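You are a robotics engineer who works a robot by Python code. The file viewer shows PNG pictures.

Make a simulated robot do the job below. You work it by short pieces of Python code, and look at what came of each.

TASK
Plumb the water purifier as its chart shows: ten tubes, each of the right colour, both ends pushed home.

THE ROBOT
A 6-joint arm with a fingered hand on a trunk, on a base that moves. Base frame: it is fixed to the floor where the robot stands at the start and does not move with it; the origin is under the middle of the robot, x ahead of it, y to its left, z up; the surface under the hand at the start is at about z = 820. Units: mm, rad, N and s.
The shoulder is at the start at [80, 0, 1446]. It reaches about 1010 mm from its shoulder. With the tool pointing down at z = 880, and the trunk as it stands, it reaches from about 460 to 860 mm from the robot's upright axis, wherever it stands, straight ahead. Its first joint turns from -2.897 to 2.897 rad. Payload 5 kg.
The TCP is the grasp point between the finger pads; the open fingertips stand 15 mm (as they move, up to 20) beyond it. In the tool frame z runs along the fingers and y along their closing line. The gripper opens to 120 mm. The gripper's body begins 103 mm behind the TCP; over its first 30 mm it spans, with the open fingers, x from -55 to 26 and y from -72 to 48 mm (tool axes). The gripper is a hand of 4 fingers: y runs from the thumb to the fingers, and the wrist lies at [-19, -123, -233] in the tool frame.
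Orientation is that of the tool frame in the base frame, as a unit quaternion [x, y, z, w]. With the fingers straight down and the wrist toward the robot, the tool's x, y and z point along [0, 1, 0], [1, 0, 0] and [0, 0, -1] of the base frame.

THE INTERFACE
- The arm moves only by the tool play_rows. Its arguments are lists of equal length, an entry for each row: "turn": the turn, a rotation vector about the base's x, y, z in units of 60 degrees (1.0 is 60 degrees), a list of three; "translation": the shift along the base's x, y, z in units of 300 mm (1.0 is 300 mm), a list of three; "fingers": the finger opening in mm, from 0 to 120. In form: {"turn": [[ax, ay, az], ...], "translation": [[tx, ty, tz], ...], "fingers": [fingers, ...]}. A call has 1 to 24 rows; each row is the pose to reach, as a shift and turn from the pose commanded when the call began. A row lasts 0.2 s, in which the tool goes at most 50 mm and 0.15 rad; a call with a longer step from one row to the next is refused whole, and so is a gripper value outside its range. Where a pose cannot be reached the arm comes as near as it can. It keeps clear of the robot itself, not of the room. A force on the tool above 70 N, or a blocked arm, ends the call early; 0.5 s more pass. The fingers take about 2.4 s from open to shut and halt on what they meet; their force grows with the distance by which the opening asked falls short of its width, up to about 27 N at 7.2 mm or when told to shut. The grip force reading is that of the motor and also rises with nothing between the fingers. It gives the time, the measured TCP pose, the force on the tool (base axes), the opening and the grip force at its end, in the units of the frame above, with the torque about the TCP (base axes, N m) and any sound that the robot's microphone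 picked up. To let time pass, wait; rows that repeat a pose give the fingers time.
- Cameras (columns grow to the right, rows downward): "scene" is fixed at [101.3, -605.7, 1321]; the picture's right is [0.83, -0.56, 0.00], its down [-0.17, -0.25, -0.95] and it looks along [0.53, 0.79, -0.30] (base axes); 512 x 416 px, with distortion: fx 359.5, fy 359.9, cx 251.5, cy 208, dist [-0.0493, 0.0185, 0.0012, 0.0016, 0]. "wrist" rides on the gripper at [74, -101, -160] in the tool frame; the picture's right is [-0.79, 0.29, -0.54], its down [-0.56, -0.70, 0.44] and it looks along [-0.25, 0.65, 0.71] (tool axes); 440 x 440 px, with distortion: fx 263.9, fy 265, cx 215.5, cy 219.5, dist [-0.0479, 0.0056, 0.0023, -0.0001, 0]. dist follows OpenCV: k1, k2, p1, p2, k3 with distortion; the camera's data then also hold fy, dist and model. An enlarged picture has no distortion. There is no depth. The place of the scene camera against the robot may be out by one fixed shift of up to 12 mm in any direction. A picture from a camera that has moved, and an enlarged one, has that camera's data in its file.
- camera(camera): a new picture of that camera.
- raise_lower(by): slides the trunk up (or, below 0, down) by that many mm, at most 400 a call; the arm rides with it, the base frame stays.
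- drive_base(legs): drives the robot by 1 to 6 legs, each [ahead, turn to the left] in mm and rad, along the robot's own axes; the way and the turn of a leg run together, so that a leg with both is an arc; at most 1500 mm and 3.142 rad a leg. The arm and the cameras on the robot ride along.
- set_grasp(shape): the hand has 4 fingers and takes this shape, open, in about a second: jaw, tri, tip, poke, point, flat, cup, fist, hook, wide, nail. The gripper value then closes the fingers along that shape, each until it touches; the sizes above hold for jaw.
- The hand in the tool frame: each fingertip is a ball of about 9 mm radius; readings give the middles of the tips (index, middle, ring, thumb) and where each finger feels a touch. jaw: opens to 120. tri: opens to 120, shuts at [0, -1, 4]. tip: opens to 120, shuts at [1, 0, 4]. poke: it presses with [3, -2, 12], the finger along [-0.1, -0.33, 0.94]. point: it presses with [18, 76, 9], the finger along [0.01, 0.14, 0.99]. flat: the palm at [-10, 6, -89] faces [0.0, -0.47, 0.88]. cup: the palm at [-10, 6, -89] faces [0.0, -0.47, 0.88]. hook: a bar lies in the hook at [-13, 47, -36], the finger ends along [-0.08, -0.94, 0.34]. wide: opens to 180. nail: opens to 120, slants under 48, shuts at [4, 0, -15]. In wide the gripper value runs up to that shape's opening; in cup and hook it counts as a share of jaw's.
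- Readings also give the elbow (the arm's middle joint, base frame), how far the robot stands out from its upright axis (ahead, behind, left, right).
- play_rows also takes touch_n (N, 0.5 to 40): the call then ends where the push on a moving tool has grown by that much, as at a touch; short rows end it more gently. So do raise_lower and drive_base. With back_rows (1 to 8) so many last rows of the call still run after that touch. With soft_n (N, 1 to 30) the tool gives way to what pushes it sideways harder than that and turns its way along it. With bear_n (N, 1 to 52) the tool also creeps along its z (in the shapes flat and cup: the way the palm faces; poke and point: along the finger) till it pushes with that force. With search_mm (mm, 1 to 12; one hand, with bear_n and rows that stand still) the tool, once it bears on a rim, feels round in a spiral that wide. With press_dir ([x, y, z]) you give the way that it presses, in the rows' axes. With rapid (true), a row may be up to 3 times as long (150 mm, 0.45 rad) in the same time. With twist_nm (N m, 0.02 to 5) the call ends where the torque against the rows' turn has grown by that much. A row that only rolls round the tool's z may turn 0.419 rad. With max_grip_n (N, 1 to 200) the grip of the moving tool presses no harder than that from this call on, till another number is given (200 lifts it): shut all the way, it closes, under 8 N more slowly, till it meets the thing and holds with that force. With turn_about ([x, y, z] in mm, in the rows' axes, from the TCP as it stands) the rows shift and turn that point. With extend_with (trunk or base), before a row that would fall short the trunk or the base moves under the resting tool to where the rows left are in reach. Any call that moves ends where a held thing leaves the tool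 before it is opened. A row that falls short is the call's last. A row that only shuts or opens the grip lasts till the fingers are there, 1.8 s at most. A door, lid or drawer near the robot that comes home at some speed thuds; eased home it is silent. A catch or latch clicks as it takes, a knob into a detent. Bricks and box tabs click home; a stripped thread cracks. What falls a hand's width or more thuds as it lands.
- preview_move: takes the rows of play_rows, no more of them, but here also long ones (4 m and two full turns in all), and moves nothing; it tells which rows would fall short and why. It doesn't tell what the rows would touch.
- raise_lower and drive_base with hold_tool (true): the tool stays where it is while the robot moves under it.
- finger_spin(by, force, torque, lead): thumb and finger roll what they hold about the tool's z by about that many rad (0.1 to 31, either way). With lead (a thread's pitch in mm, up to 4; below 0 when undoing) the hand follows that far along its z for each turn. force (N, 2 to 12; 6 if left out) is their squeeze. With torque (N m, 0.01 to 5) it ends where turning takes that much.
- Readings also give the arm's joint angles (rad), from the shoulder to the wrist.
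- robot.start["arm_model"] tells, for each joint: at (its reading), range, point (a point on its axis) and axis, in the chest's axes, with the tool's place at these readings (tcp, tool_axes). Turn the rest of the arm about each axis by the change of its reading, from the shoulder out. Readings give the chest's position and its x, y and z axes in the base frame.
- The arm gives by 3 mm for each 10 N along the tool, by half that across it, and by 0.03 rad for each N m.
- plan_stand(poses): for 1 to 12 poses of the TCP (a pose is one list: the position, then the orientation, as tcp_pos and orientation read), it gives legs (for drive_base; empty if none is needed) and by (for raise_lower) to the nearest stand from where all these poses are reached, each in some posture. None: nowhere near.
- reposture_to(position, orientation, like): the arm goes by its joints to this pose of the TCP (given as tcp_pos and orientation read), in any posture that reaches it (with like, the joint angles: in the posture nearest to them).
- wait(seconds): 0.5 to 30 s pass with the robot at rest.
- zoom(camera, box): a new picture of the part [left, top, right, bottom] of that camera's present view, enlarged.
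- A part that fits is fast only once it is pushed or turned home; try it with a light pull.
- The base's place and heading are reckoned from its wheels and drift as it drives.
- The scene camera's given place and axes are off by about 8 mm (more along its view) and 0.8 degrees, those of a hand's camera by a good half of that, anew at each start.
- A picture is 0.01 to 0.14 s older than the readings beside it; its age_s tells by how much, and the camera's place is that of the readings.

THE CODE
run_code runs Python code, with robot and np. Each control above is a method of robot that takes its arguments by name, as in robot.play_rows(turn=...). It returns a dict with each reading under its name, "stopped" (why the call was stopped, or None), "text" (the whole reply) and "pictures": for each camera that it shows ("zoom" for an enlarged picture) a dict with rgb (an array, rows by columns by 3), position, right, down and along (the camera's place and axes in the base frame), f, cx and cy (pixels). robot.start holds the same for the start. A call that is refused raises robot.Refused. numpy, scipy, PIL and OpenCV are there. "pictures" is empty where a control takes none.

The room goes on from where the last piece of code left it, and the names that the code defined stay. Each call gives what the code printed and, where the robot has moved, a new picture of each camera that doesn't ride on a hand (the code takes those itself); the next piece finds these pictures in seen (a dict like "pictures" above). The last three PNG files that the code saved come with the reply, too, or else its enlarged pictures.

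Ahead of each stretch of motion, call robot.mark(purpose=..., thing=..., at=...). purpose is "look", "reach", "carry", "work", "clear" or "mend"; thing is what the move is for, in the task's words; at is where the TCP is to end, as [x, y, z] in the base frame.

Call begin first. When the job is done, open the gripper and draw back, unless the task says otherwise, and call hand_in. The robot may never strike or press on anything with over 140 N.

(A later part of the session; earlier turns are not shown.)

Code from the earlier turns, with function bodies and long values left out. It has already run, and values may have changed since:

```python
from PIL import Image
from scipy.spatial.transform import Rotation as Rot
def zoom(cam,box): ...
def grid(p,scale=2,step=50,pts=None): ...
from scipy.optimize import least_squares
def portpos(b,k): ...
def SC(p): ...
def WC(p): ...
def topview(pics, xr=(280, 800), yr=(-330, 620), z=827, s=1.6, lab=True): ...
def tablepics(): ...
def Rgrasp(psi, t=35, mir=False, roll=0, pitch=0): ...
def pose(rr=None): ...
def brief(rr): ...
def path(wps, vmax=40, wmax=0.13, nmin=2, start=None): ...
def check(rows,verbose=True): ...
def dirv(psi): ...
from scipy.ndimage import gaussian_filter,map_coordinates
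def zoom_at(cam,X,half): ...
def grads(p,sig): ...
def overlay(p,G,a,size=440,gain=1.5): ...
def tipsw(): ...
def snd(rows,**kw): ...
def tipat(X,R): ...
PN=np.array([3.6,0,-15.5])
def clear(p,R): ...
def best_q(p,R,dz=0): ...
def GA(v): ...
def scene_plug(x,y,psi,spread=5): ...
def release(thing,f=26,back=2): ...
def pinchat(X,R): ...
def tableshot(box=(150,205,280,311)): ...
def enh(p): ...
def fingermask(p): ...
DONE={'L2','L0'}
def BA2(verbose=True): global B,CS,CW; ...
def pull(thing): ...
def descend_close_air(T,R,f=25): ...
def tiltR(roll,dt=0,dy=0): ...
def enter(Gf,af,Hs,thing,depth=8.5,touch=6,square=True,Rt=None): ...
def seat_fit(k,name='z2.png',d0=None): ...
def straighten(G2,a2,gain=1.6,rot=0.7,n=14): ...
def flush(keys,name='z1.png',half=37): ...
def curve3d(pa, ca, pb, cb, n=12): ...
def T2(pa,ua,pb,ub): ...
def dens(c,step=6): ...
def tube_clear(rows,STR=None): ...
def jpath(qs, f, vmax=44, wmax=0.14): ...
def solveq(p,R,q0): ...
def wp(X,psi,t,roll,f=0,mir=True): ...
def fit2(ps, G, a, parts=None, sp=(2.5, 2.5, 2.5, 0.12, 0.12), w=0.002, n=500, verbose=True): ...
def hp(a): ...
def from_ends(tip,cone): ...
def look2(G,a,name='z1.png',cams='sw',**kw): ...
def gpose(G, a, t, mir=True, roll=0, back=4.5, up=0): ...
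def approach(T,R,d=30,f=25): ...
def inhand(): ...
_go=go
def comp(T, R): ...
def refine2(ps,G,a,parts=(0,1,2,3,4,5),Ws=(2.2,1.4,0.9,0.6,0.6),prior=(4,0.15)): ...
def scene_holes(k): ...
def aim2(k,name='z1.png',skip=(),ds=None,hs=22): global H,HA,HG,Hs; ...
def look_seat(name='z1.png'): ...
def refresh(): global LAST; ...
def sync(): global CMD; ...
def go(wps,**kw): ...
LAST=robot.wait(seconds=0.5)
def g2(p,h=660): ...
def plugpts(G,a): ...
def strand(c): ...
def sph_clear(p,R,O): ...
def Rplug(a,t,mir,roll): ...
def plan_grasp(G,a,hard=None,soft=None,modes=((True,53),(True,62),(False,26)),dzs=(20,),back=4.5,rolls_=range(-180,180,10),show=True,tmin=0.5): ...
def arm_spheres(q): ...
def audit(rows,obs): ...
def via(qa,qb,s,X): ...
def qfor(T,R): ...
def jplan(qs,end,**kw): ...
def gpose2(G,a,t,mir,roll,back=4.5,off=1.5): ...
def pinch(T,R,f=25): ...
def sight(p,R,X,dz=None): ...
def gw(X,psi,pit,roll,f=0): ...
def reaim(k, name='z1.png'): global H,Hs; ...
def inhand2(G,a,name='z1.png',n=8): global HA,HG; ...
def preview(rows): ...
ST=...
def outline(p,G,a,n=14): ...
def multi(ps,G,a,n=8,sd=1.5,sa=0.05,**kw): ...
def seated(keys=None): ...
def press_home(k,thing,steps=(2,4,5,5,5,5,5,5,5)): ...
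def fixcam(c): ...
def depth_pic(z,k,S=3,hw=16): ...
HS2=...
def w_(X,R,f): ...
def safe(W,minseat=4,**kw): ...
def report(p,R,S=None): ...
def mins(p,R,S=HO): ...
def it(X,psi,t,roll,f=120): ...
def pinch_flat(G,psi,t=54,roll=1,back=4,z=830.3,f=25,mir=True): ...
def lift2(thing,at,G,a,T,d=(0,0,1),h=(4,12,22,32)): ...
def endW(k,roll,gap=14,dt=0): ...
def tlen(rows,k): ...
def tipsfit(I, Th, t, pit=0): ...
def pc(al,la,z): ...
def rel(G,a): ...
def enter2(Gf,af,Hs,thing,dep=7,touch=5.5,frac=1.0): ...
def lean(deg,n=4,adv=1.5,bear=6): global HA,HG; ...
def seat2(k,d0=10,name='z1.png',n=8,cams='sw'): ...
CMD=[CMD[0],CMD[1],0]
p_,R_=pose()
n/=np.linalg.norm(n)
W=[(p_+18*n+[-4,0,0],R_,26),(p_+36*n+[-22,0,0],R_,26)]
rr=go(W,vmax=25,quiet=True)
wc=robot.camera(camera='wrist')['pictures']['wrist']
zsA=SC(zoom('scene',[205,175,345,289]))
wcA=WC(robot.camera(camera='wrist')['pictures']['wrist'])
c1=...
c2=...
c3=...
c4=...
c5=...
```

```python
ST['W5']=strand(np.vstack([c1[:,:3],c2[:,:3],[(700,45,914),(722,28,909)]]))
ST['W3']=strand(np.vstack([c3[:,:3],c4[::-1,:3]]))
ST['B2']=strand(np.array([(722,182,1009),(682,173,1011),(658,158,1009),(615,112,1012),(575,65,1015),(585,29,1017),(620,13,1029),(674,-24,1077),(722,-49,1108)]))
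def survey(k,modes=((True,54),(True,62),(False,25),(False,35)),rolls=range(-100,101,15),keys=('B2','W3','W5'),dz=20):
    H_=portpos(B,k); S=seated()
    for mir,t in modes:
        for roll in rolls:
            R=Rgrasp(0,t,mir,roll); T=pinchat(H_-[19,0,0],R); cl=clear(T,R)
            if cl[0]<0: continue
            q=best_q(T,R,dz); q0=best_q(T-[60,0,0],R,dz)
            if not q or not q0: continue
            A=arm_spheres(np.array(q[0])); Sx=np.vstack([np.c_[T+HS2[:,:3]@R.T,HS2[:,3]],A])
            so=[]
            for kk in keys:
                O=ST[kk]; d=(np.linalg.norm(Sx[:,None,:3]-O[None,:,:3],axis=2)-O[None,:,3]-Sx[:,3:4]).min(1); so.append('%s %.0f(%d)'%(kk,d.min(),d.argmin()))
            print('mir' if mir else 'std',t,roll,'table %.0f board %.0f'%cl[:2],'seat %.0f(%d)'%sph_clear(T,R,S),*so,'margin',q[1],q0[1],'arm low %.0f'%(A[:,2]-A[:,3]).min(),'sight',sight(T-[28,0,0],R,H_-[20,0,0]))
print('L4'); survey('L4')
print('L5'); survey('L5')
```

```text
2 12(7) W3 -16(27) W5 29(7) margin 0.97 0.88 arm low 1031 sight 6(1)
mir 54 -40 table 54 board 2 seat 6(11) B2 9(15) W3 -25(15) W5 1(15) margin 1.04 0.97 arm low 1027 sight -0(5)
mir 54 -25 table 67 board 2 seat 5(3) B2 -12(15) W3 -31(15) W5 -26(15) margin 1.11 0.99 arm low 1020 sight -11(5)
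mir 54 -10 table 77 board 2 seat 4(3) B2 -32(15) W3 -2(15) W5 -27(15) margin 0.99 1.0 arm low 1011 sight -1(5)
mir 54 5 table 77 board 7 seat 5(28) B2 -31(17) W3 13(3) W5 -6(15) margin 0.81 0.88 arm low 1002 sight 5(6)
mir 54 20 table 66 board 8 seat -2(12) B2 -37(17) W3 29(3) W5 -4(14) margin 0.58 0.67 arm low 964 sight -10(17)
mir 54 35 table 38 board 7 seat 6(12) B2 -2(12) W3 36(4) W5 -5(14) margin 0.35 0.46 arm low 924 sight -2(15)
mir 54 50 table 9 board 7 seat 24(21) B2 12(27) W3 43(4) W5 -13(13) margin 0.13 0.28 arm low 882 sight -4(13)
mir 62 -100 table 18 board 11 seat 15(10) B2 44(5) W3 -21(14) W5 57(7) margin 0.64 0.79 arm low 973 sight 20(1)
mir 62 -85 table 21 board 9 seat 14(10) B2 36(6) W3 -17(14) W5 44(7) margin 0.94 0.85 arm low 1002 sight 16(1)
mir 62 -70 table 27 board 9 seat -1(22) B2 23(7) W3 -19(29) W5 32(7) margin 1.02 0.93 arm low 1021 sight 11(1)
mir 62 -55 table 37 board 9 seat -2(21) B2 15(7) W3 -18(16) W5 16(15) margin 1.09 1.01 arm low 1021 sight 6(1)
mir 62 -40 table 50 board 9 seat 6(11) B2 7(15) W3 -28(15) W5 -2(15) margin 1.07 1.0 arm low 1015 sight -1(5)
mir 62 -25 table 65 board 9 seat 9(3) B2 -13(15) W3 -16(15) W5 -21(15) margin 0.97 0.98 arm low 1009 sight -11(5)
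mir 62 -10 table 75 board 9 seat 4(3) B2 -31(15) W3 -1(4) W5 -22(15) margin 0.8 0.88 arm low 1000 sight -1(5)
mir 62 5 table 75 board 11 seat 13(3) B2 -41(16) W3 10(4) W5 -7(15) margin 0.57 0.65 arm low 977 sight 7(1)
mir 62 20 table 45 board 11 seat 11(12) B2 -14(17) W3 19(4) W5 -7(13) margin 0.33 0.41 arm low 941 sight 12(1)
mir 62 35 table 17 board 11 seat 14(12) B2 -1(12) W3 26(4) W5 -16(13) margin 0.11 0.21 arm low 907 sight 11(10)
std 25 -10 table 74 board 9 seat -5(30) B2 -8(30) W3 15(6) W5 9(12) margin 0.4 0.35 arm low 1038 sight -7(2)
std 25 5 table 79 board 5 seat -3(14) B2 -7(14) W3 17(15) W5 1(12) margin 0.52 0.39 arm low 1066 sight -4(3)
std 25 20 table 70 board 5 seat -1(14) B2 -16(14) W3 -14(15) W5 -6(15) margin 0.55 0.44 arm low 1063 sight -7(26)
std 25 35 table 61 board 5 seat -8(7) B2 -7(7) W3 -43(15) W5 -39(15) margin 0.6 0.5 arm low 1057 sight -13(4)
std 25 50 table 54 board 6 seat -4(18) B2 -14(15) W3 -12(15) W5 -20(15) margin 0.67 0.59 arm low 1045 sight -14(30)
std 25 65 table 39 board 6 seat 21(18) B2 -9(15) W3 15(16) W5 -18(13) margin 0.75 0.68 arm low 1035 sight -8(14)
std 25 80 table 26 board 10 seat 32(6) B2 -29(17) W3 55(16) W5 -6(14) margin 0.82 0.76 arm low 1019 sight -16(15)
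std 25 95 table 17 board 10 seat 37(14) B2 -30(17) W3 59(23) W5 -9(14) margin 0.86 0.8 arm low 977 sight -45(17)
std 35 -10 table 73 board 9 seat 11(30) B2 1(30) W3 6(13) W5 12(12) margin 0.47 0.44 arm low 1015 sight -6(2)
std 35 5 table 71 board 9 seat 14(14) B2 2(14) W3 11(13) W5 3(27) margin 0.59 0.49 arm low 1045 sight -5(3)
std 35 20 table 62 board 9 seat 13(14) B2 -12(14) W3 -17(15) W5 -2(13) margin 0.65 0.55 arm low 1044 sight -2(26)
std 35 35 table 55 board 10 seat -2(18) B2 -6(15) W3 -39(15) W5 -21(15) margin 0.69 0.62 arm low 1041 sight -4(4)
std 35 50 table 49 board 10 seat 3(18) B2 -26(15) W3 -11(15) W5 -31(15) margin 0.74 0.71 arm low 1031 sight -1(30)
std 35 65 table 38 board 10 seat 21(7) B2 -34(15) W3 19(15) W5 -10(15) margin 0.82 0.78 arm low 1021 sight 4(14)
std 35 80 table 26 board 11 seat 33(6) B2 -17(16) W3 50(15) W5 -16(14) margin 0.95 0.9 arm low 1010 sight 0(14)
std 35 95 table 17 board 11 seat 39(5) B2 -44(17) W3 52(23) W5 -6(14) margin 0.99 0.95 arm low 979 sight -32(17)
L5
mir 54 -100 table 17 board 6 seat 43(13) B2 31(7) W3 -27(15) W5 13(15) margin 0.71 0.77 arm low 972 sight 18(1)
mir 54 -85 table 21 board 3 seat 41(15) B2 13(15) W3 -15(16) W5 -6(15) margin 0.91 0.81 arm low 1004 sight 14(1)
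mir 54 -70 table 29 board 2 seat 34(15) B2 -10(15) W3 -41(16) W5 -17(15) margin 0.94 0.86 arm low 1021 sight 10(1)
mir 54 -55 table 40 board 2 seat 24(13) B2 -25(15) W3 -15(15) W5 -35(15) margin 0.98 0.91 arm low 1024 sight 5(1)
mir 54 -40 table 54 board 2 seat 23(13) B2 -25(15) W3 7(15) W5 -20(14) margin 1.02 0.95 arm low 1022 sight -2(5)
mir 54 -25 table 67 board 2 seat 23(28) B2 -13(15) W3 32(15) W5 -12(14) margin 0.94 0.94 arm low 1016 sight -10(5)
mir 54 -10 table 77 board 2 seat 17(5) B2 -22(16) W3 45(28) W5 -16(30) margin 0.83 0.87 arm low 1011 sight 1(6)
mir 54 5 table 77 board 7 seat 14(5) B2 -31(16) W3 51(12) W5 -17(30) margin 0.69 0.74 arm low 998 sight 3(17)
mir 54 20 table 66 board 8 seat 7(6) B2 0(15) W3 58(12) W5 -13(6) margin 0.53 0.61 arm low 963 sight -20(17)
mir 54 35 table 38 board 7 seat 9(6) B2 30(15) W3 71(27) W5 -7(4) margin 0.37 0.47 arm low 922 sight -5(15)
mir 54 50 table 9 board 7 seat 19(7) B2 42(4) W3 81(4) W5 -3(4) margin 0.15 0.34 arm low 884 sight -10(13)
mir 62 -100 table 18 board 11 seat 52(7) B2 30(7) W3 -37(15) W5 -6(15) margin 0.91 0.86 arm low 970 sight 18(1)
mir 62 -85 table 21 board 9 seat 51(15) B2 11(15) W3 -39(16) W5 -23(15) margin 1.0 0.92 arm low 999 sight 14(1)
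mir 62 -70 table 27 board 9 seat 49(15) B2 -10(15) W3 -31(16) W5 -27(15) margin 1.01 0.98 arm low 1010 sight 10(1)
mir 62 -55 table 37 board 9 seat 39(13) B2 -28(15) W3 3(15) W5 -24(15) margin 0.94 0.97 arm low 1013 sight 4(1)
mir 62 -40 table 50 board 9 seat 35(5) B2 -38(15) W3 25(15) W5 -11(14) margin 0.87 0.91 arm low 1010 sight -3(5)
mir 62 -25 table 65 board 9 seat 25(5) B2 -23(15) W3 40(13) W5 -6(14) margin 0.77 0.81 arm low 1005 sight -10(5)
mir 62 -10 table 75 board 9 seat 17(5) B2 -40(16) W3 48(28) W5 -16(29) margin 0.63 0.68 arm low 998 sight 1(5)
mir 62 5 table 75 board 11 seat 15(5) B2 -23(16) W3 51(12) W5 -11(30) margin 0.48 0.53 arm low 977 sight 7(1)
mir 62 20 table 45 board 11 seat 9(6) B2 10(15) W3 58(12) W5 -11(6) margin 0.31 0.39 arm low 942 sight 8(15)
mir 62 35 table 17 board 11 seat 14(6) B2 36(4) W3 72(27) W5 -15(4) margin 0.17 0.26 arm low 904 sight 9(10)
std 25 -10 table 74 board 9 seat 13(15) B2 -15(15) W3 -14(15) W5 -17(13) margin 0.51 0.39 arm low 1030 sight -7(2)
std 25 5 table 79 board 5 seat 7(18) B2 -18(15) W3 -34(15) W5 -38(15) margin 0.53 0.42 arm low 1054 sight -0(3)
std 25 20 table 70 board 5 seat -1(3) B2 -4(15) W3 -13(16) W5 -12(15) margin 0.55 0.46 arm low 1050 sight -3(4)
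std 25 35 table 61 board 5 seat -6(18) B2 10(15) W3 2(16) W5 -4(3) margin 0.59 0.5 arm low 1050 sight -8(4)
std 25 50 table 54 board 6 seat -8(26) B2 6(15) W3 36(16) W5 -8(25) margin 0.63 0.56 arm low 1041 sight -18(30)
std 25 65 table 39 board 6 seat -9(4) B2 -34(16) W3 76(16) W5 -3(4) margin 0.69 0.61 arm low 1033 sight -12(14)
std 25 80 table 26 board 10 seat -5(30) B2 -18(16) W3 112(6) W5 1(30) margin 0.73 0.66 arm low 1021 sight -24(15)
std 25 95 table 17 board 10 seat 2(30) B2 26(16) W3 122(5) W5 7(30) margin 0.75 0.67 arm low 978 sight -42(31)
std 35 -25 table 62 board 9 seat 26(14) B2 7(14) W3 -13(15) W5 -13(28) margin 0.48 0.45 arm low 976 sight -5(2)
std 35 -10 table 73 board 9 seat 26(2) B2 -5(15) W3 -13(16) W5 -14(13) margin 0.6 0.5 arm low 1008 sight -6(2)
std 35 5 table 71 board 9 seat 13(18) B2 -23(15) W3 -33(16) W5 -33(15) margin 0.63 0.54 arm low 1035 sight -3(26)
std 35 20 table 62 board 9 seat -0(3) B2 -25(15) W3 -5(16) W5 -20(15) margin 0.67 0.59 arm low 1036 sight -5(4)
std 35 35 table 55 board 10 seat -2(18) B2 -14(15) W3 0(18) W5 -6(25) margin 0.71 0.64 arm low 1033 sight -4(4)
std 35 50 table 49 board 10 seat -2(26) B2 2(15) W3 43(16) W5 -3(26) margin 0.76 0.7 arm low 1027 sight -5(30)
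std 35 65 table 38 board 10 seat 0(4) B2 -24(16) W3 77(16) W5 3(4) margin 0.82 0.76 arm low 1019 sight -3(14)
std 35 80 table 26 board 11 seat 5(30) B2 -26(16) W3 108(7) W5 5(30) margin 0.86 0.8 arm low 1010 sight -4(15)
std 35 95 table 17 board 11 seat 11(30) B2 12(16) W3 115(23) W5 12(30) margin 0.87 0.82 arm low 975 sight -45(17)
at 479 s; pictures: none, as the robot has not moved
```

```python
def hardseat(keys=None): return np.vstack([plugpts(portpos(B,k)-[16,0,0],np.array([1.,0,0]))[:10] for k in (keys or DONE)])
H_=portpos(B,'L4'); S=hardseat()
for t,dep in ((46,7),(50,7),(54,14),(58,14)):
    for roll in (30,38,45,52,60):
        R=Rgrasp(0,t,True,roll); T=pinchat(H_-[33-dep,0,0],R); cl=clear(T,R)
        print(t,roll,'table %.0f board %.0f'%cl[:2],'seat %.0f(%d)'%sph_clear(T,R,S),'W5 %.0f(%d)'%sph_clear(T,R,ST['W5']),[best_q(T,R,dz) for dz in (20,)],[(dz,(best_q(T,R,dz) or [0,None])[1]) for dz in (-60,-20,60)])
tiles=[]
for x,y,psi in ((719,-68,-30),(685,-128,-40)):
    v,sc_,zp=scene_plug(x,y,psi,spread=4); tiles.append(np.array(overlay(zp,*GA(v))))
Image.fromarray(np.hstack(tiles)).save('z1.png'); topview(tablepics(),xr=(480,780),yr=(-260,200),s=3).save('a.png')
```

```text
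46 30 table 59 board 8 seat 6(12) W5 -17(14) [([0.02, 0.36, 1.02, 1.49, -0.94, -2.37], 0.63)] [(-60, 0.94), (-20, 0.8), (60, 0.43)]
46 38 table 51 board 8 seat 13(22) W5 -14(14) [([0.04, 0.39, 0.88, 1.69, -1.0, -2.49], 0.51)] [(-60, 0.85), (-20, 0.69), (60, 0.28)]
46 45 table 35 board 8 seat 20(21) W5 -10(14) [([0.05, 0.44, 0.71, 1.86, -1.07, -2.6], 0.4)] [(-60, 0.76), (-20, 0.59), (60, None)]
46 52 table 21 board 8 seat 26(21) W5 -7(13) [([0.05, 0.54, 0.44, 2.02, -1.19, -2.75], 0.25)] [(-60, 0.67), (-20, 0.5), (60, None)]
46 60 table 5 board 8 seat 31(3) W5 -16(13) [None] [(-60, 0.57), (-20, 0.38), (60, None)]
50 30 table 58 board 11 seat 10(22) W5 -10(14) [([0.01, 0.33, 1.03, 1.55, -0.9, -2.46], 0.54)] [(-60, 0.87), (-20, 0.72), (60, 0.34)]
50 38 table 41 board 11 seat 15(22) W5 -8(14) [([0.02, 0.36, 0.9, 1.75, -0.96, -2.58], 0.43)] [(-60, 0.77), (-20, 0.61), (60, 0.19)]
50 45 table 27 board 11 seat 20(21) W5 -6(13) [([0.03, 0.41, 0.74, 1.92, -1.04, -2.68], 0.32)] [(-60, 0.68), (-20, 0.51), (60, None)]
50 52 table 14 board 11 seat 26(21) W5 -13(13) [([0.04, 0.5, 0.5, 2.08, -1.15, -2.8], 0.2)] [(-60, 0.6), (-20, 0.42), (60, None)]
50 60 table -1 board 11 seat 33(3) W5 -22(13) [None] [(-60, 0.5), (-20, 0.32), (60, None)]
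54 30 table 48 board 7 seat 10(22) W5 -5(14) [([-0.01, 0.33, 1.01, 1.64, -0.85, -2.58], 0.43)] [(-60, 0.78), (-20, 0.61), (60, 0.21)]
54 38 table 32 board 7 seat 15(22) W5 -4(14) [([0.01, 0.37, 0.87, 1.84, -0.92, -2.69], 0.31)] [(-60, 0.67), (-20, 0.5), (60, 0.06)]
54 45 table 18 board 7 seat 20(21) W5 -8(13) [([0.02, 0.42, 0.71, 2.01, -1.01, -2.79], 0.21)] [(-60, 0.58), (-20, 0.41), (60, None)]
54 52 table 6 board 7 seat 26(21) W5 -15(13) [([0.02, 0.51, 0.45, 2.17, -1.14, -2.91], 0.09)] [(-60, 0.5), (-20, 0.32), (60, None)]
54 60 table -7 board 7 seat 31(3) W5 -21(13) [None] [(-60, 0.41), (-20, 0.23), (60, None)]
58 30 table 37 board 10 seat 14(22) W5 -6(13) [([-0.02, 0.31, 1.0, 1.73, -0.82, -2.69], 0.31)] [(-60, 0.68), (-20, 0.5), (60, 0.09)]
58 38 table 22 board 10 seat 17(21) W5 -10(13) [([-0.0, 0.35, 0.87, 1.93, -0.9, -2.8], 0.2)] [(-60, 0.57), (-20, 0.39), (60, -0.05)]
58 45 table 10 board 10 seat 21(21) W5 -15(13) [([-0.0, 0.4, 0.71, 2.09, -0.99, -2.89], 0.11)] [(-60, 0.48), (-20, 0.31), (60, None)]
58 52 table -1 board 10 seat 27(21) W5 -22(13) [([-0.0, 0.48, 0.47, 2.25, -1.12, -2.99], 0.01)] [(-60, 0.4), (-20, 0.23), (60, None)]
58 60 table -13 board 11 seat 33(3) W5 -19(13) [None] [(-60, 0.32), (-20, 0.15), (60, None)]
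scene plug [715.48 -66.69 -23.98   1.44] score 0.92
scene plug [ 681.31 -126.39  -31.8    -1.22] score 0.91
at 479 s; pictures: z1.png, a.png
```

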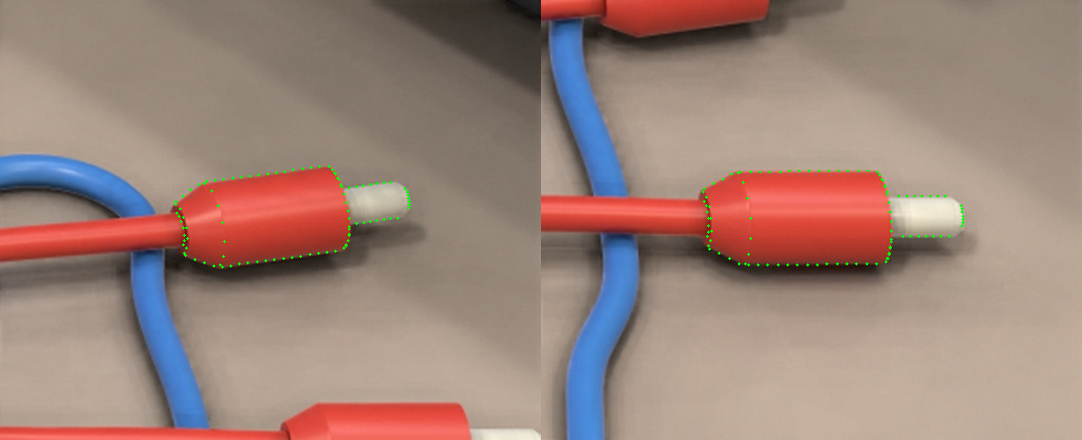

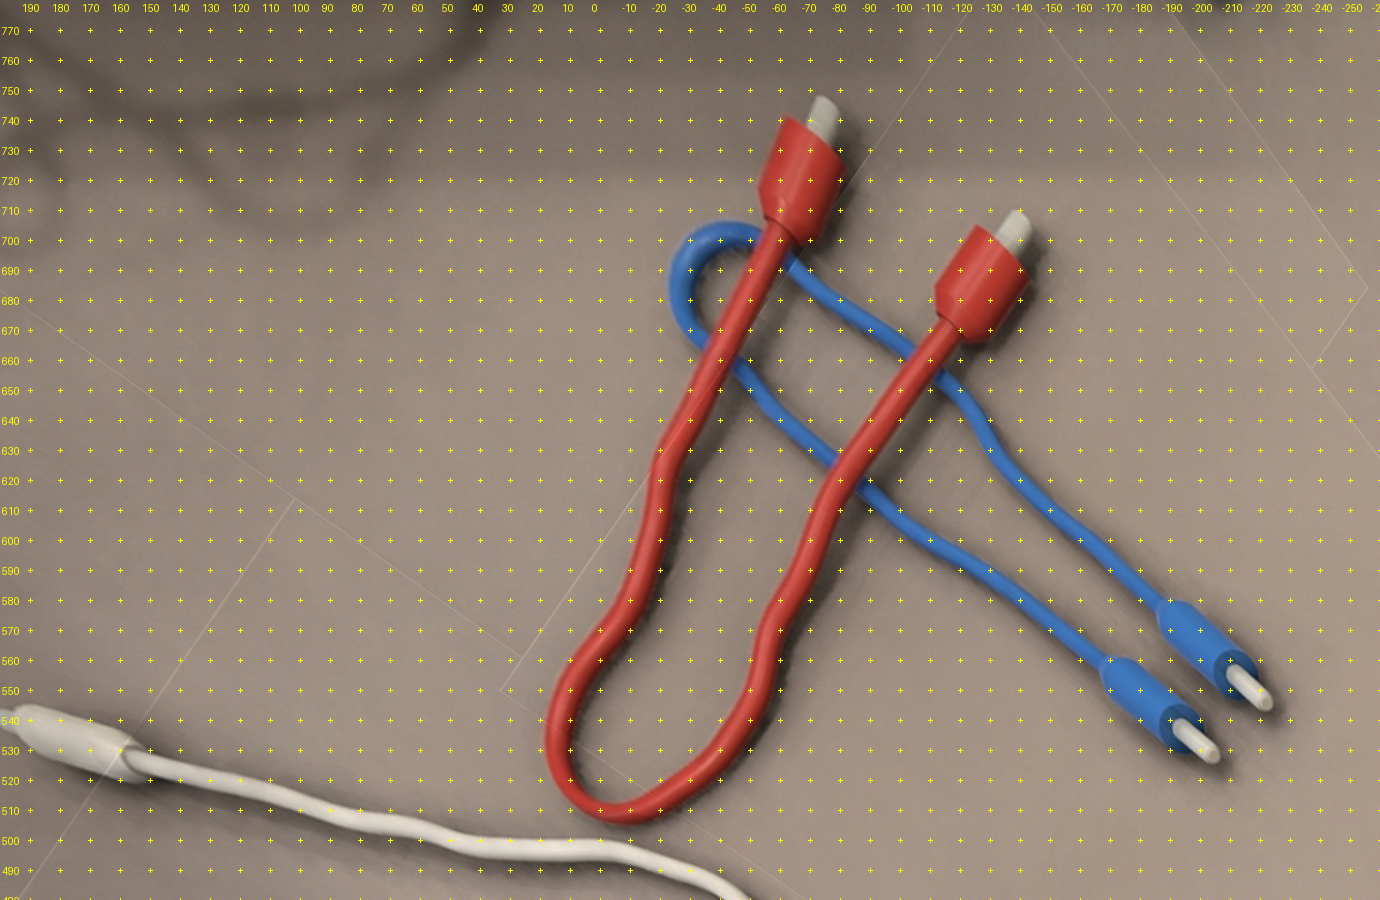

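```python
G7=np.array([715.5,-66.7,827.6]); a7=dirv(-24)
R=Rgrasp(-24,47,True,-1); T=pinchat(np.r_[(G7-1.0*a7)[:2],830.3],R); print(clear(T,R),best_q(T,R,20),sph_clear(T,R,plugpts(np.array([681.3,-126.4,827.5]),dirv(-32))))
obs={k:ST[k] for k in ('B2','W3','W5')}; obs['seat']=seated()
W=[wp((640,195,1150),-3,54,-45,26),wp((545,70,1110),-12,52,-30,26),wp((535,-40,1010),-22,50,-12,26),wp((610,-60,905),-24,48,-3,26),(T+[-8,3,24],R,26)]
rows=safe(W,vmax=42,wmax=0.14); audit(rows,obs); preview(rows)
```

```text
(np.float64(2.5577240623881607), np.float64(6.7651542186470515), np.float64(674.2477952781745)) ([0.25, 0.25, 1.19, 0.81, -0.74, -2.12], 0.88) (np.float64(7.153353305255759), 5)
rows 17 ik True joint margin 0.18 max dq 0.17 q [ 0.25  0.21  1.31  0.75 -0.79 -2.04] clear table/board/wall [ 27.  12. 322.]
seated plugs 23.7 board 11.7
audit (mm,row,part) {'B2': (19, 12, 12), 'W3': (78, 3, 2), 'W5': (30, 16, 26), 'seat': (24, 16, 26)} forearm low 975
preview: every row is in reach
fingertips at the last pose, as now bent (base frame): [[717.0, -42.0, 852.0], [687.0, -58.0, 892.0], [693.0, -64.0, 915.0], [697.0, -85.0, 855.0]]
at 479 s; pictures: scene
```

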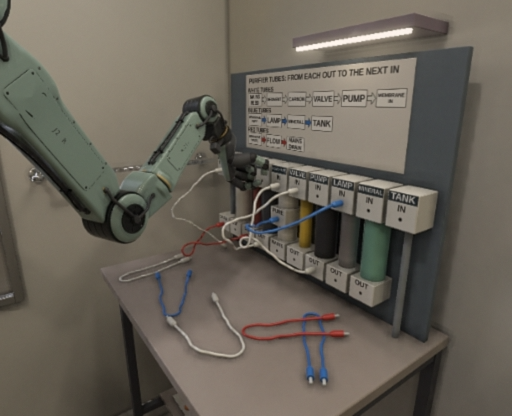

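```python
robot.mark(purpose='reach',thing='second red tube: first plug',at=T.tolist())
rr=go(W,vmax=42,wmax=0.14,quiet=True); brief(rr)
zs=SC(zoom_at('scene',G7,22)); zw=WC(zoom_at('wrist',G7,45)); G,a=multi([zs,zw],G7,a7,n=6); rel(G,a)
```

```text
settled by [ 0.29  0.02 -1.48]
t 482.9 {'stopped': None, 'tcp_pos': [718.1, -68.9, 845.9], 'wrist_force': [0.1, 0.6, 0.7], 'ft_torque': [-0.02, -0.02, 0.0], 'finger_gap': 27.1, 'grasp_force': 0.1} tips [4.2, 22.7, -14.1] [3.2, -23.3, -16.4]
   joints allow a turn about the tool's z of: [0.698, -2.094]
    [22, 143] [716.55 -66.19 826.17] [-24.2   1.9] tip z 827.2
    [22, 142] [716.56 -66.2  826.17] [-24.1   1.9] tip z 827.2
    [22, 142] [716.56 -66.2  826.17] [-24.1   1.9] tip z 827.2
tips along/side/up [[-9.7, 21.1, 24.7], [-10.4, -24.9, 27.9]]
at 483 s; pictures: scene, z1.png
```

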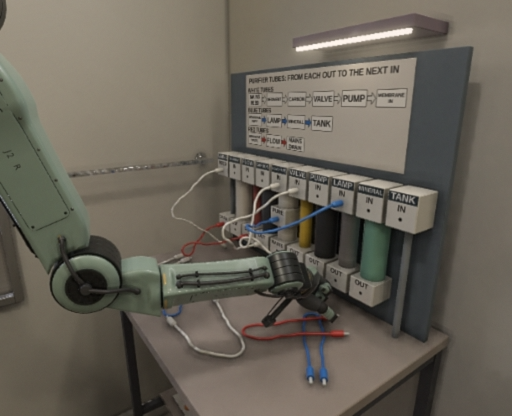

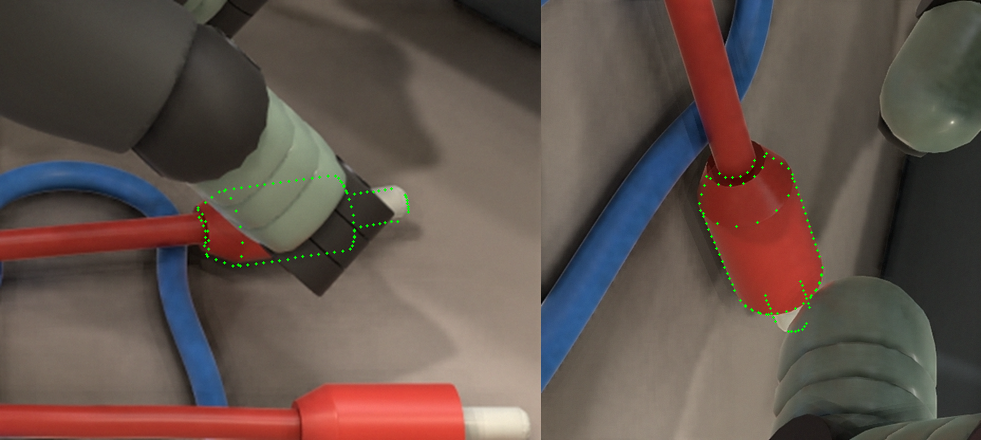

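```python
G7=np.array([716.2,-66.3,827.5]); a7=dirv(-24.1)
R=Rgrasp(-24.1,47,True,-1); T=pinchat(np.r_[(G7-0.5*a7)[:2],830.0],R); Tc,Rc=comp(T,R)
rr=_go([(Tc+[0,0,5],Rc,26),(Tc,Rc,26)],vmax=12,quiet=True); brief(rr); refresh(); print(tipsw())
zw=WC(zoom_at('wrist',G7,45)); G,a=multi([zw],G7,a7,n=4,sd=0.7,prior=(1.5,0.05)); rel(G,a); rel(G7,a7)
```

```text
t 484.1 {'stopped': None, 'tcp_pos': [729.7, -70.3, 824.8], 'wrist_force': [0.7, 0.5, -0.1], 'ft_torque': [0.01, 0.0, 0.0], 'finger_gap': 27.1, 'grasp_force': 0.2} tips [4.2, 22.7, -14.1] [3.2, -23.3, -16.4]
   joints allow a turn about the tool's z of: [0.698, -2.269]
[[727.68 -43.57 830.07]
 [708.12 -85.17 833.17]]
    [112] [715.92 -65.61 827.89] [-24.    1.5] tip z 828.7
    [111] [716.01 -65.61 827.87] [-24.    1.5] tip z 828.7
    [111] [716.04 -65.6  827.86] [-24.    1.5] tip z 828.7
tips along/side/up [[1.8, 24.9, 2.1], [1.0, -21.0, 5.3]]
tips along/side/up [[1.2, 25.4, 2.6], [0.3, -20.5, 5.7]]
at 484 s; pictures: scene, z1.png
```

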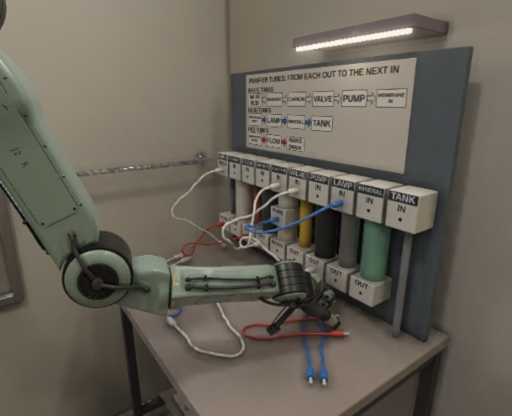

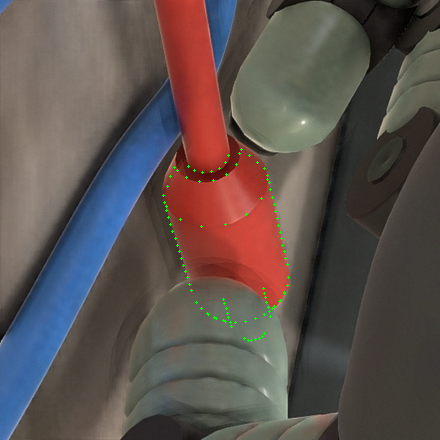

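```python
e2=np.cross([0,0,1],a7); Xp=CMD[0]+CMD[1]@PN; R1=Rot.from_rotvec(np.radians(2.2)*a7).as_matrix()@CMD[1]; T1=pinchat(Xp-1.8*a7-2*e2+[0,0,-2.6],R1)
rr=snd([(T1+[0,0,1.5],R1,26),(T1,R1,26),(T1,R1,0),(T1,R1,0)],max_grip_n=5); refresh(); print(tipsw())
assert rr['finger_gap']>6.5
rr=snd([(T1,R1,0)]*2,max_grip_n=200); refresh()
zw=WC(zoom_at('wrist',G7,45)); G,a=multi([zw],G7,a7,n=4,sd=0.7,prior=(1.5,0.05)); rel(G,a); p_,R_=pose(); print(R_.T@(G-p_),R_.T@a)
```

```text
t 485.7 {'stopped': None, 'tcp_pos': [727.5, -70.4, 822.8], 'wrist_force': [0.7, 2.0, 5.7], 'ft_torque': [0.06, 0.01, -0.02], 'finger_gap': 12.1, 'grasp_force': 1.2} tips [5.5, 14.3, -13.4] [3.3, -18.2, -15.6]
   mean force: [0.29, 1.05, 4.31] | touch: [[9.2, 7.6, -6.4], -, -, [4.1, -9.1, -15.0]] | joints allow a turn about the tool's z of: [0.698, -2.094]
[[721.02 -52.97 828.59]
 [707.7  -82.69 830.83]]
t 486.6 {'stopped': None, 'tcp_pos': [727.5, -70.7, 822.8], 'wrist_force': [0.2, 0.3, 5.7], 'ft_torque': [0.06, 0.04, -0.01], 'finger_gap': 8.3, 'grasp_force': 26.9} tips [5.9, 12.4, -14.0] [2.4, -16.3, -17.2]
   mean force: [1.2, 1.11, 4.74] | touch: [[2.9, 5.3, -8.6], -, -, [1.0, -8.9, -10.1]] | joints allow a turn about the tool's z of: [0.698, -2.094]
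    [75] [715.91 -67.46 828.58] [-26.6   5.7] tip z 831.6
    [75] [715.86 -67.47 828.59] [-26.6   5.8] tip z 831.6
    [74] [715.88 -67.46 828.59] [-26.6   5.8] tip z 831.6
tips along/side/up [[-2.4, 13.0, 0.3], [-0.6, -15.7, 4.2]]
[  4.49  -0.74 -12.86] [-0.75 -0.04  0.66]
at 487 s; pictures: scene, z1.png
```

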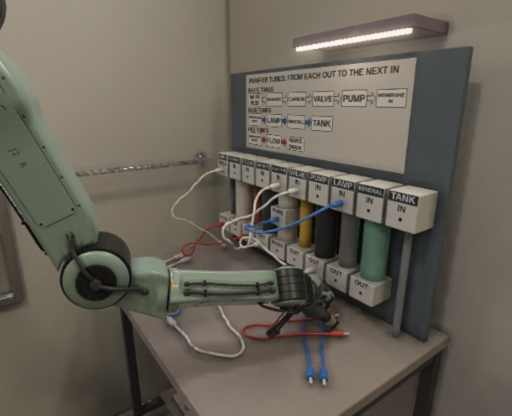

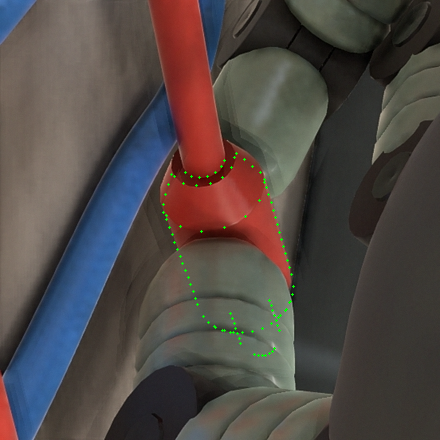

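```python
HG=np.array([4.5,-1.5,-12.6]); HA=np.array([-np.cos(np.radians(42)),0,np.sin(np.radians(42))])
obs={k:ST[k] for k in ('B2','W3','W5')}; obs['seat']=hardseat(); obs['W4']=plugpts(np.array([533,172,827.5]),dirv(72))
for roll in (38,45):
    W=[gw((708,-63,845),-24,3,0),gw((655,-30,868),-18,0,10),gw((615,50,872),-6,0,28),gw((615,140,874),4,0,roll),gw((660,178,892),2,0,roll)]+endW('L4',roll)
    rows=path(W,vmax=30,wmax=0.12); check(rows); audit(rows,obs)
    for i,(p,R,f) in enumerate(rows):
        if i%2==0: print(i,(p+R@HG).round(0),[(k,*np.round(sph_clear(p,R,o)).astype(int).tolist()) for k,o in obs.items()])
    Ri=tiltR(roll); Th=tipat(portpos(B,'L4')+[14.5,0,0],Ri); print('home',clear(Th,Ri),sph_clear(Th,Ri,hardseat()))
```

```text
rows 15 ik True joint margin 0.61 max dq 0.13 q [ 0.05  0.36  0.95  1.61 -1.05 -2.37] clear table/board/wall [ 12.   7. 465.]
audit (mm,row,part) {'B2': (-10, 12, 12), 'W3': (-5, 11, 3), 'W5': (-18, 11, 12), 'seat': (18, 14, 21), 'W4': (85, 9, 0)} forearm low 904
0 [711. -66. 839.] [('B2', 80, 15), ('W3', 196, 12), ('W5', 32, 27), ('seat', 33, 27), ('W4', 203, 4)]
2 [672. -43. 864.] [('B2', 59, 28), ('W3', 167, 12), ('W5', 32, 3), ('seat', 39, 11), ('W4', 182, 4)]
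4 [634.  -3. 870.] [('B2', 35, 12), ('W3', 137, 4), ('W5', 43, 11), ('seat', 59, 11), ('W4', 149, 3)]
6 [615.  50. 872.] [('B2', 27, 12), ('W3', 94, 3), ('W5', 38, 11), ('seat', 82, 23), ('W4', 115, 3)]
8 [615. 110. 873.] [('B2', 24, 12), ('W3', 48, 3), ('W5', 26, 11), ('seat', 100, 10), ('W4', 91, 2)]
10 [627. 160. 879.] [('B2', 22, 12), ('W3', 11, 3), ('W5', -6, 22), ('seat', 96, 11), ('W4', 87, 6)]
12 [679. 181. 904.] [('B2', -10, 12), ('W3', 10, 4), ('W5', -15, 30), ('seat', 39, 21), ('W4', 115, 18)]
14 [707. 182. 909.] [('B2', -6, 27), ('W3', 31, 27), ('W5', -9, 30), ('seat', 18, 21), ('W4', 115, 18)]
home (np.float64(57.01519586089694), np.float64(-4.53769614370839), np.float64(465.44261661117355)) (np.float64(6.031024933929174), 22)
rows 15 ik True joint margin 0.52 max dq 0.14 q [ 0.06  0.4   0.8   1.77 -1.11 -2.48] clear table/board/wall [ 13.   7. 473.]
audit (mm,row,part) {'B2': (-4, 13, 27), 'W3': (0, 11, 3), 'W5': (-20, 13, 29), 'seat': (22, 14, 21), 'W4': (83, 10, 6)} forearm low 883
0 [711. -66. 839.] [('B2', 80, 15), ('W3', 196, 12), ('W5', 32, 27), ('seat', 33, 27), ('W4', 203, 4)]
2 [672. -43. 864.] [('B2', 59, 28), ('W3', 167, 12), ('W5', 32, 3), ('seat', 39, 11), ('W4', 182, 4)]
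4 [634.  -3. 870.] [('B2', 35, 12), ('W3', 137, 4), ('W5', 43, 11), ('seat', 59, 11), ('W4', 149, 3)]
6 [615.  51. 872.] [('B2', 27, 12), ('W3', 94, 3), ('W5', 38, 11), ('seat', 82, 23), ('W4', 115, 3)]
8 [615. 110. 873.] [('B2', 26, 12), ('W3', 50, 3), ('W5', 26, 11), ('seat', 98, 10), ('W4', 93, 0)]
10 [626. 160. 879.] [('B2', 23, 12), ('W3', 13, 3), ('W5', 4, 22), ('seat', 98, 11), ('W4', 83, 6)]
12 [679. 181. 904.] [('B2', -2, 12), ('W3', 16, 4), ('W5', -15, 27), ('seat', 41, 11), ('W4', 106, 18)]
14 [707. 182. 909.] [('B2', -3, 27), ('W3', 35, 27), ('W5', -12, 29), ('seat', 22, 21), ('W4', 105, 18)]
home (np.float64(46.618310253338905), np.float64(-4.850911385765471), np.float64(472.64502659711593)) (np.float64(15.403588159855879), 22)
at 487 s; pictures: none, as the robot has not moved
```

```python
roll=42; ROLL=roll; ADIR=np.array([1.,0,0])
W=[gw((708,-63,845),-24,3,0),gw((655,-30,868),-18,0,10),gw((615,50,872),-6,0,28),gw((618,140,875),3,0,roll),gw((670,178,882),1,0,roll),gw((698,182,903),0,0,roll),gw((707,182,909.4),0,0,roll)]
robot.mark(purpose='carry',thing='second red tube: first plug to WASTE',at=W[-1][0].tolist())
rows=safe(W,vmax=28,wmax=0.12); rr=go(W,vmax=28,wmax=0.12,quiet=True); brief(rr); sync()
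def inhand_w(name='z1.png',n=8,half=40):
    # plug pose from the hand camera, its side position and yaw held by the fingers
    global HG,HA
    refresh(); p_,R_=pose(); zw=WC(zoom_at('wrist',p_+R_@HG,half)); rng=np.random.default_rng(1); out=[]
    tc=[t for t in LAST.get('touch',[]) if t is not None]; y0=np.mean([tc[0][1],tc[-1][1]]) if len(tc)>1 else HG[1]
    gr=grads(zw,1.2); fm=fingermask(zw); s_=zw['f']/np.linalg.norm(np.array(zw['position'])-p_-R_@HG); sg=np.sign(HA[0]); t0=np.arctan2(HA[2],abs(HA[0]))
    def un(v): return p_+R_@v[:3],R_@np.array([sg*np.cos(v[3])*np.cos(v[4]),np.sin(v[4]),np.sin(v[3])*np.cos(v[4])])
    for i in range(n):
        v=np.r_[HG[0],y0,HG[2],t0,0]+(i>0)*rng.normal(size=5)*[1.5,0.3,1.5,0.08,0.02]
        for Wd in (2.5,1.6,1.0,0.6,0.6):
            U,N,I,_=outline(zw,*un(v),n=30); Wp=max(Wd*s_,2.0); ss=np.arange(-Wp,Wp+.01,0.25); P=U[:,None,:]+ss[None,:,None]*N[:,None,:]
            g=np.linalg.norm([map_coordinates(gr[0][...,c],[P[...,1],P[...,0]],order=1)*N[:,:1]+map_coordinates(gr[1][...,c],[P[...,1],P[...,0]],order=1)*N[:,1:] for c in range(3)],axis=0)
            pk=np.zeros_like(g,bool); pk[:,1:-1]=(g[:,1:-1]>=g[:,:-2])&(g[:,1:-1]>g[:,2:]); j=np.argmax(g*pk*np.exp(-0.5*(ss/(0.8*Wp))**2),1); k=np.arange(len(U)); Q=P[k,j]; w=np.tanh(g[k,j]*pk[k,j]/0.05)
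            ui=np.clip(U.round().astype(int),0,439); w=w*~fm[ui[:,1],ui[:,0]]*(I!=2)*(I!=4)
            s=least_squares(lambda x:np.r_[w*np.einsum('ij,ij->i',outline(zw,*un(x),n=30)[0]-Q,N),(x[1]-y0)/0.3,x[4]/0.012],v,loss='cauchy',f_scale=0.8,x_scale=[1,1,1,.03,.03]); v=s.x
        out.append((int(((w>0.5)&(np.abs(s.fun[:len(w)])<1.2*w)).sum()),v))
    out.sort(key=lambda o:-o[0])
    for ng,v in out[:4]: print('   ',ng,v[:3].round(1),np.degrees(v[3:]).round(1))
    G,a=un(out[0][1]); HG=R_.T@(G-p_); HA=R_.T@a; overlay(zw,G,a,gain=1.8).resize((660,660),Image.BICUBIC).save(name); return G,a
G,a=inhand_w(); wc=robot.camera(camera='wrist')['pictures']['wrist']; Image.fromarray(enh(wc)).resize((880,880),Image.BICUBIC).save('b.png'); Image.fromarray(tableshot((170,200,370,362))).save('c.png')
```

```text
rows 16 ik True joint margin 0.53 max dq 0.12 q [ 0.06  0.38  0.87  1.7  -1.08 -2.43] clear table/board/wall [ 12.   7. 469.]
seated plugs 17.5 board 7.0
settled by [ 3.26 -0.71 -0.2 ]
t 490.3 {'stopped': None, 'tcp_pos': [718.5, 188.6, 905.8], 'wrist_force': [-0.5, -1.4, -3.4], 'ft_torque': [0.24, -0.18, 0.01], 'finger_gap': 4.9, 'grasp_force': 26.9} tips [5.1, 11.1, -12.5] [0.9, -16.0, -17.2]
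   touch: [[2.3, 5.4, -9.1], -, -, [-0.3, -8.5, -11.4]] | joints allow a turn about the tool's z of: [1.222, -1.396]
    77 [  3.6   0.2 -10. ] [34.8  2.8]
    76 [  3.5   0.3 -10. ] [34.8  2.8]
    75 [  3.6   0.3 -10. ] [34.8  2.8]
    63 [  6.1  -0.5 -12.4] [36.6  4.9]
at 490 s; pictures: scene, z1.png, b.png, c.png
```

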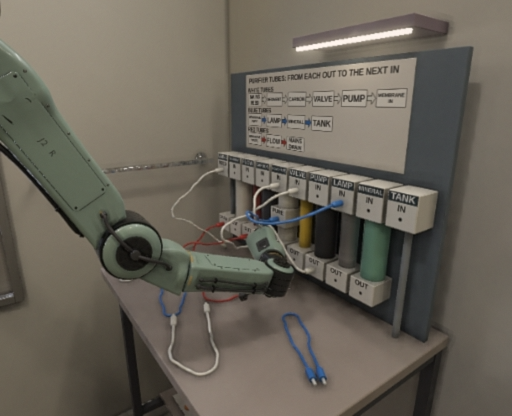

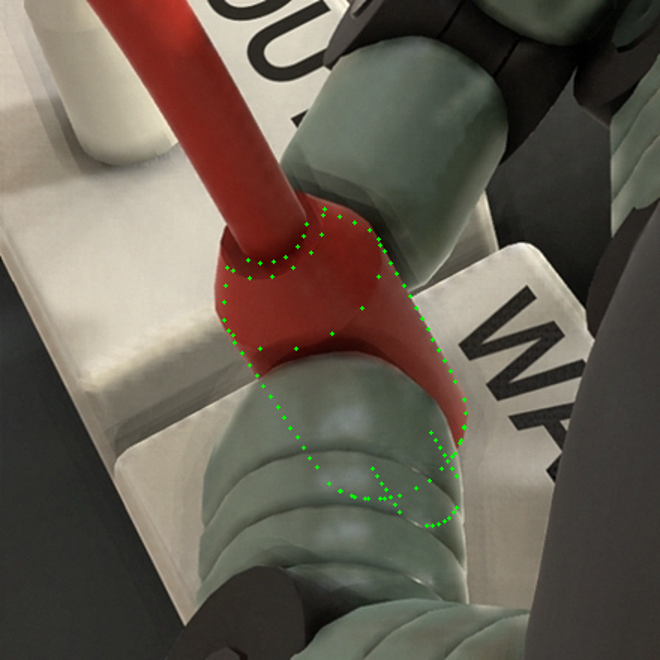

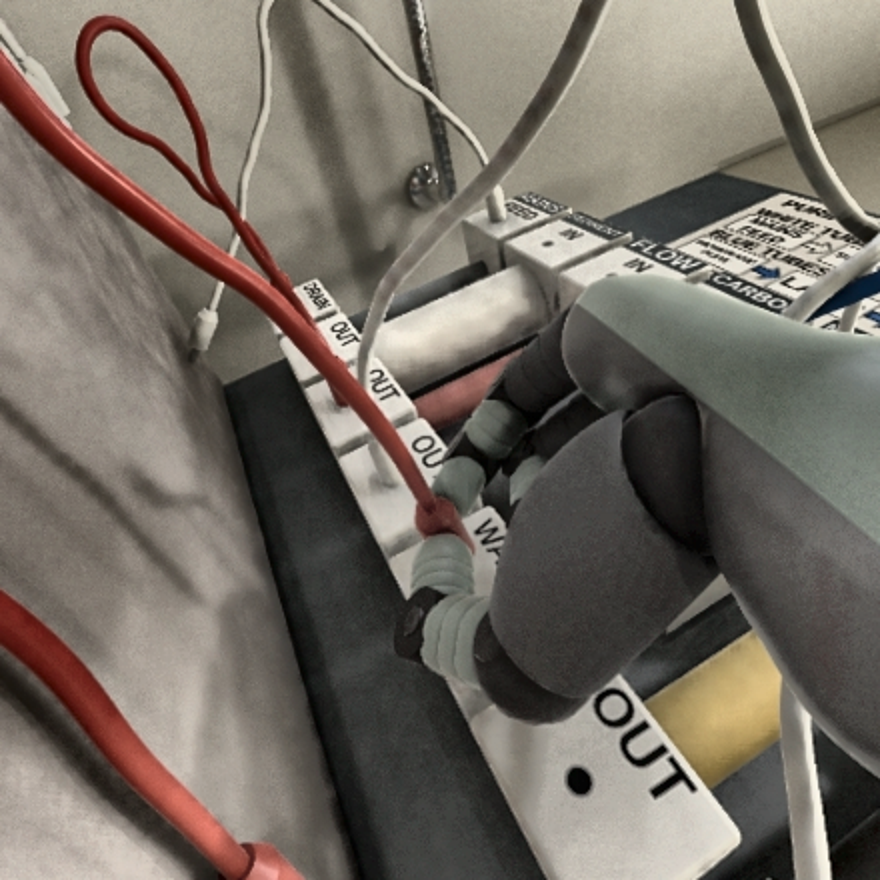

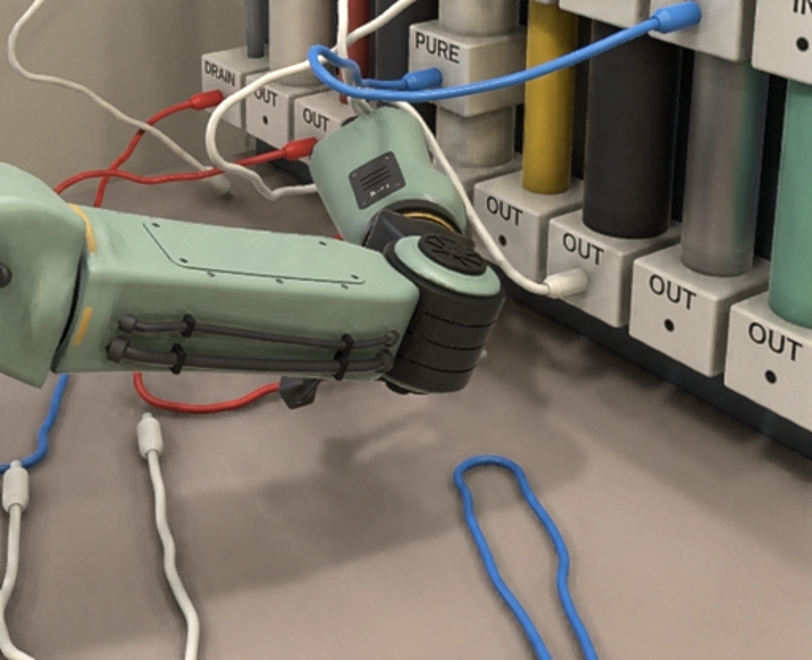

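```python
refresh(); p_,R_=pose(); zw=WC(zoom_at('wrist',p_+R_@HG,37)); Image.fromarray(enh(zw)).resize((880,880),Image.BICUBIC).save('a.png')
rng=np.random.default_rng(2); out=[]
for i in range(24):
    t=np.radians(36+rng.normal()*4); yw=rng.normal()*0.06; ha=np.array([-np.cos(t)*np.cos(yw),np.sin(yw),np.sin(t)*np.cos(yw)]); hg=np.array([4.5,-1.5,-11.5])+rng.normal(size=3)*[1.5,0.7,1.5]
    G,a,ng=refine2([zw],p_+R_@hg,R_@ha,parts=(0,1,3,5),prior=(2,0.15)); h=R_.T@a; out.append((ng[0],R_.T@(G-p_),np.degrees([np.arctan2(h[2],-h[0]),np.arcsin(h[1])]),R_.T@(G+30*a-p_),G,a))
out.sort(key=lambda o:-o[0])
for o in out[:10]: print(o[0],o[1].round(1),o[2].round(1),'tip',o[3].round(1))
overlay(zw,*out[0][4:],gain=2).resize((880,880),Image.BICUBIC).save('b.png')
```

```text
62 [ 3.3  0.7 -9.4] [34.7  3. ] tip [-21.3   2.3   7.6]
62 [ 3.3  0.7 -9.4] [34.7  3. ] tip [-21.3   2.3   7.6]
62 [ 3.4  0.6 -9.5] [34.7  3. ] tip [-21.2   2.2   7.5]
62 [ 3.3  0.7 -9.5] [34.7  2.9] tip [-21.3   2.2   7.6]
62 [ 3.4  0.6 -9.5] [34.7  3. ] tip [-21.3   2.2   7.5]
61 [ 3.3  0.7 -9.4] [34.7  3. ] tip [-21.3   2.3   7.6]
61 [ 3.4  0.6 -9.6] [34.7  3. ] tip [-21.2   2.2   7.5]
54 [  5.5   1.  -10.4] [37.3  7.8] tip [-18.1   5.1   7.6]
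53 [  6.    0.5 -11.2] [37.8  7.6] tip [-17.5   4.5   7. ]
52 [ 5.1  1.5 -9.5] [36.6  7.6] tip [-18.8   5.5   8.2]
at 490 s; pictures: a.png, b.png
```

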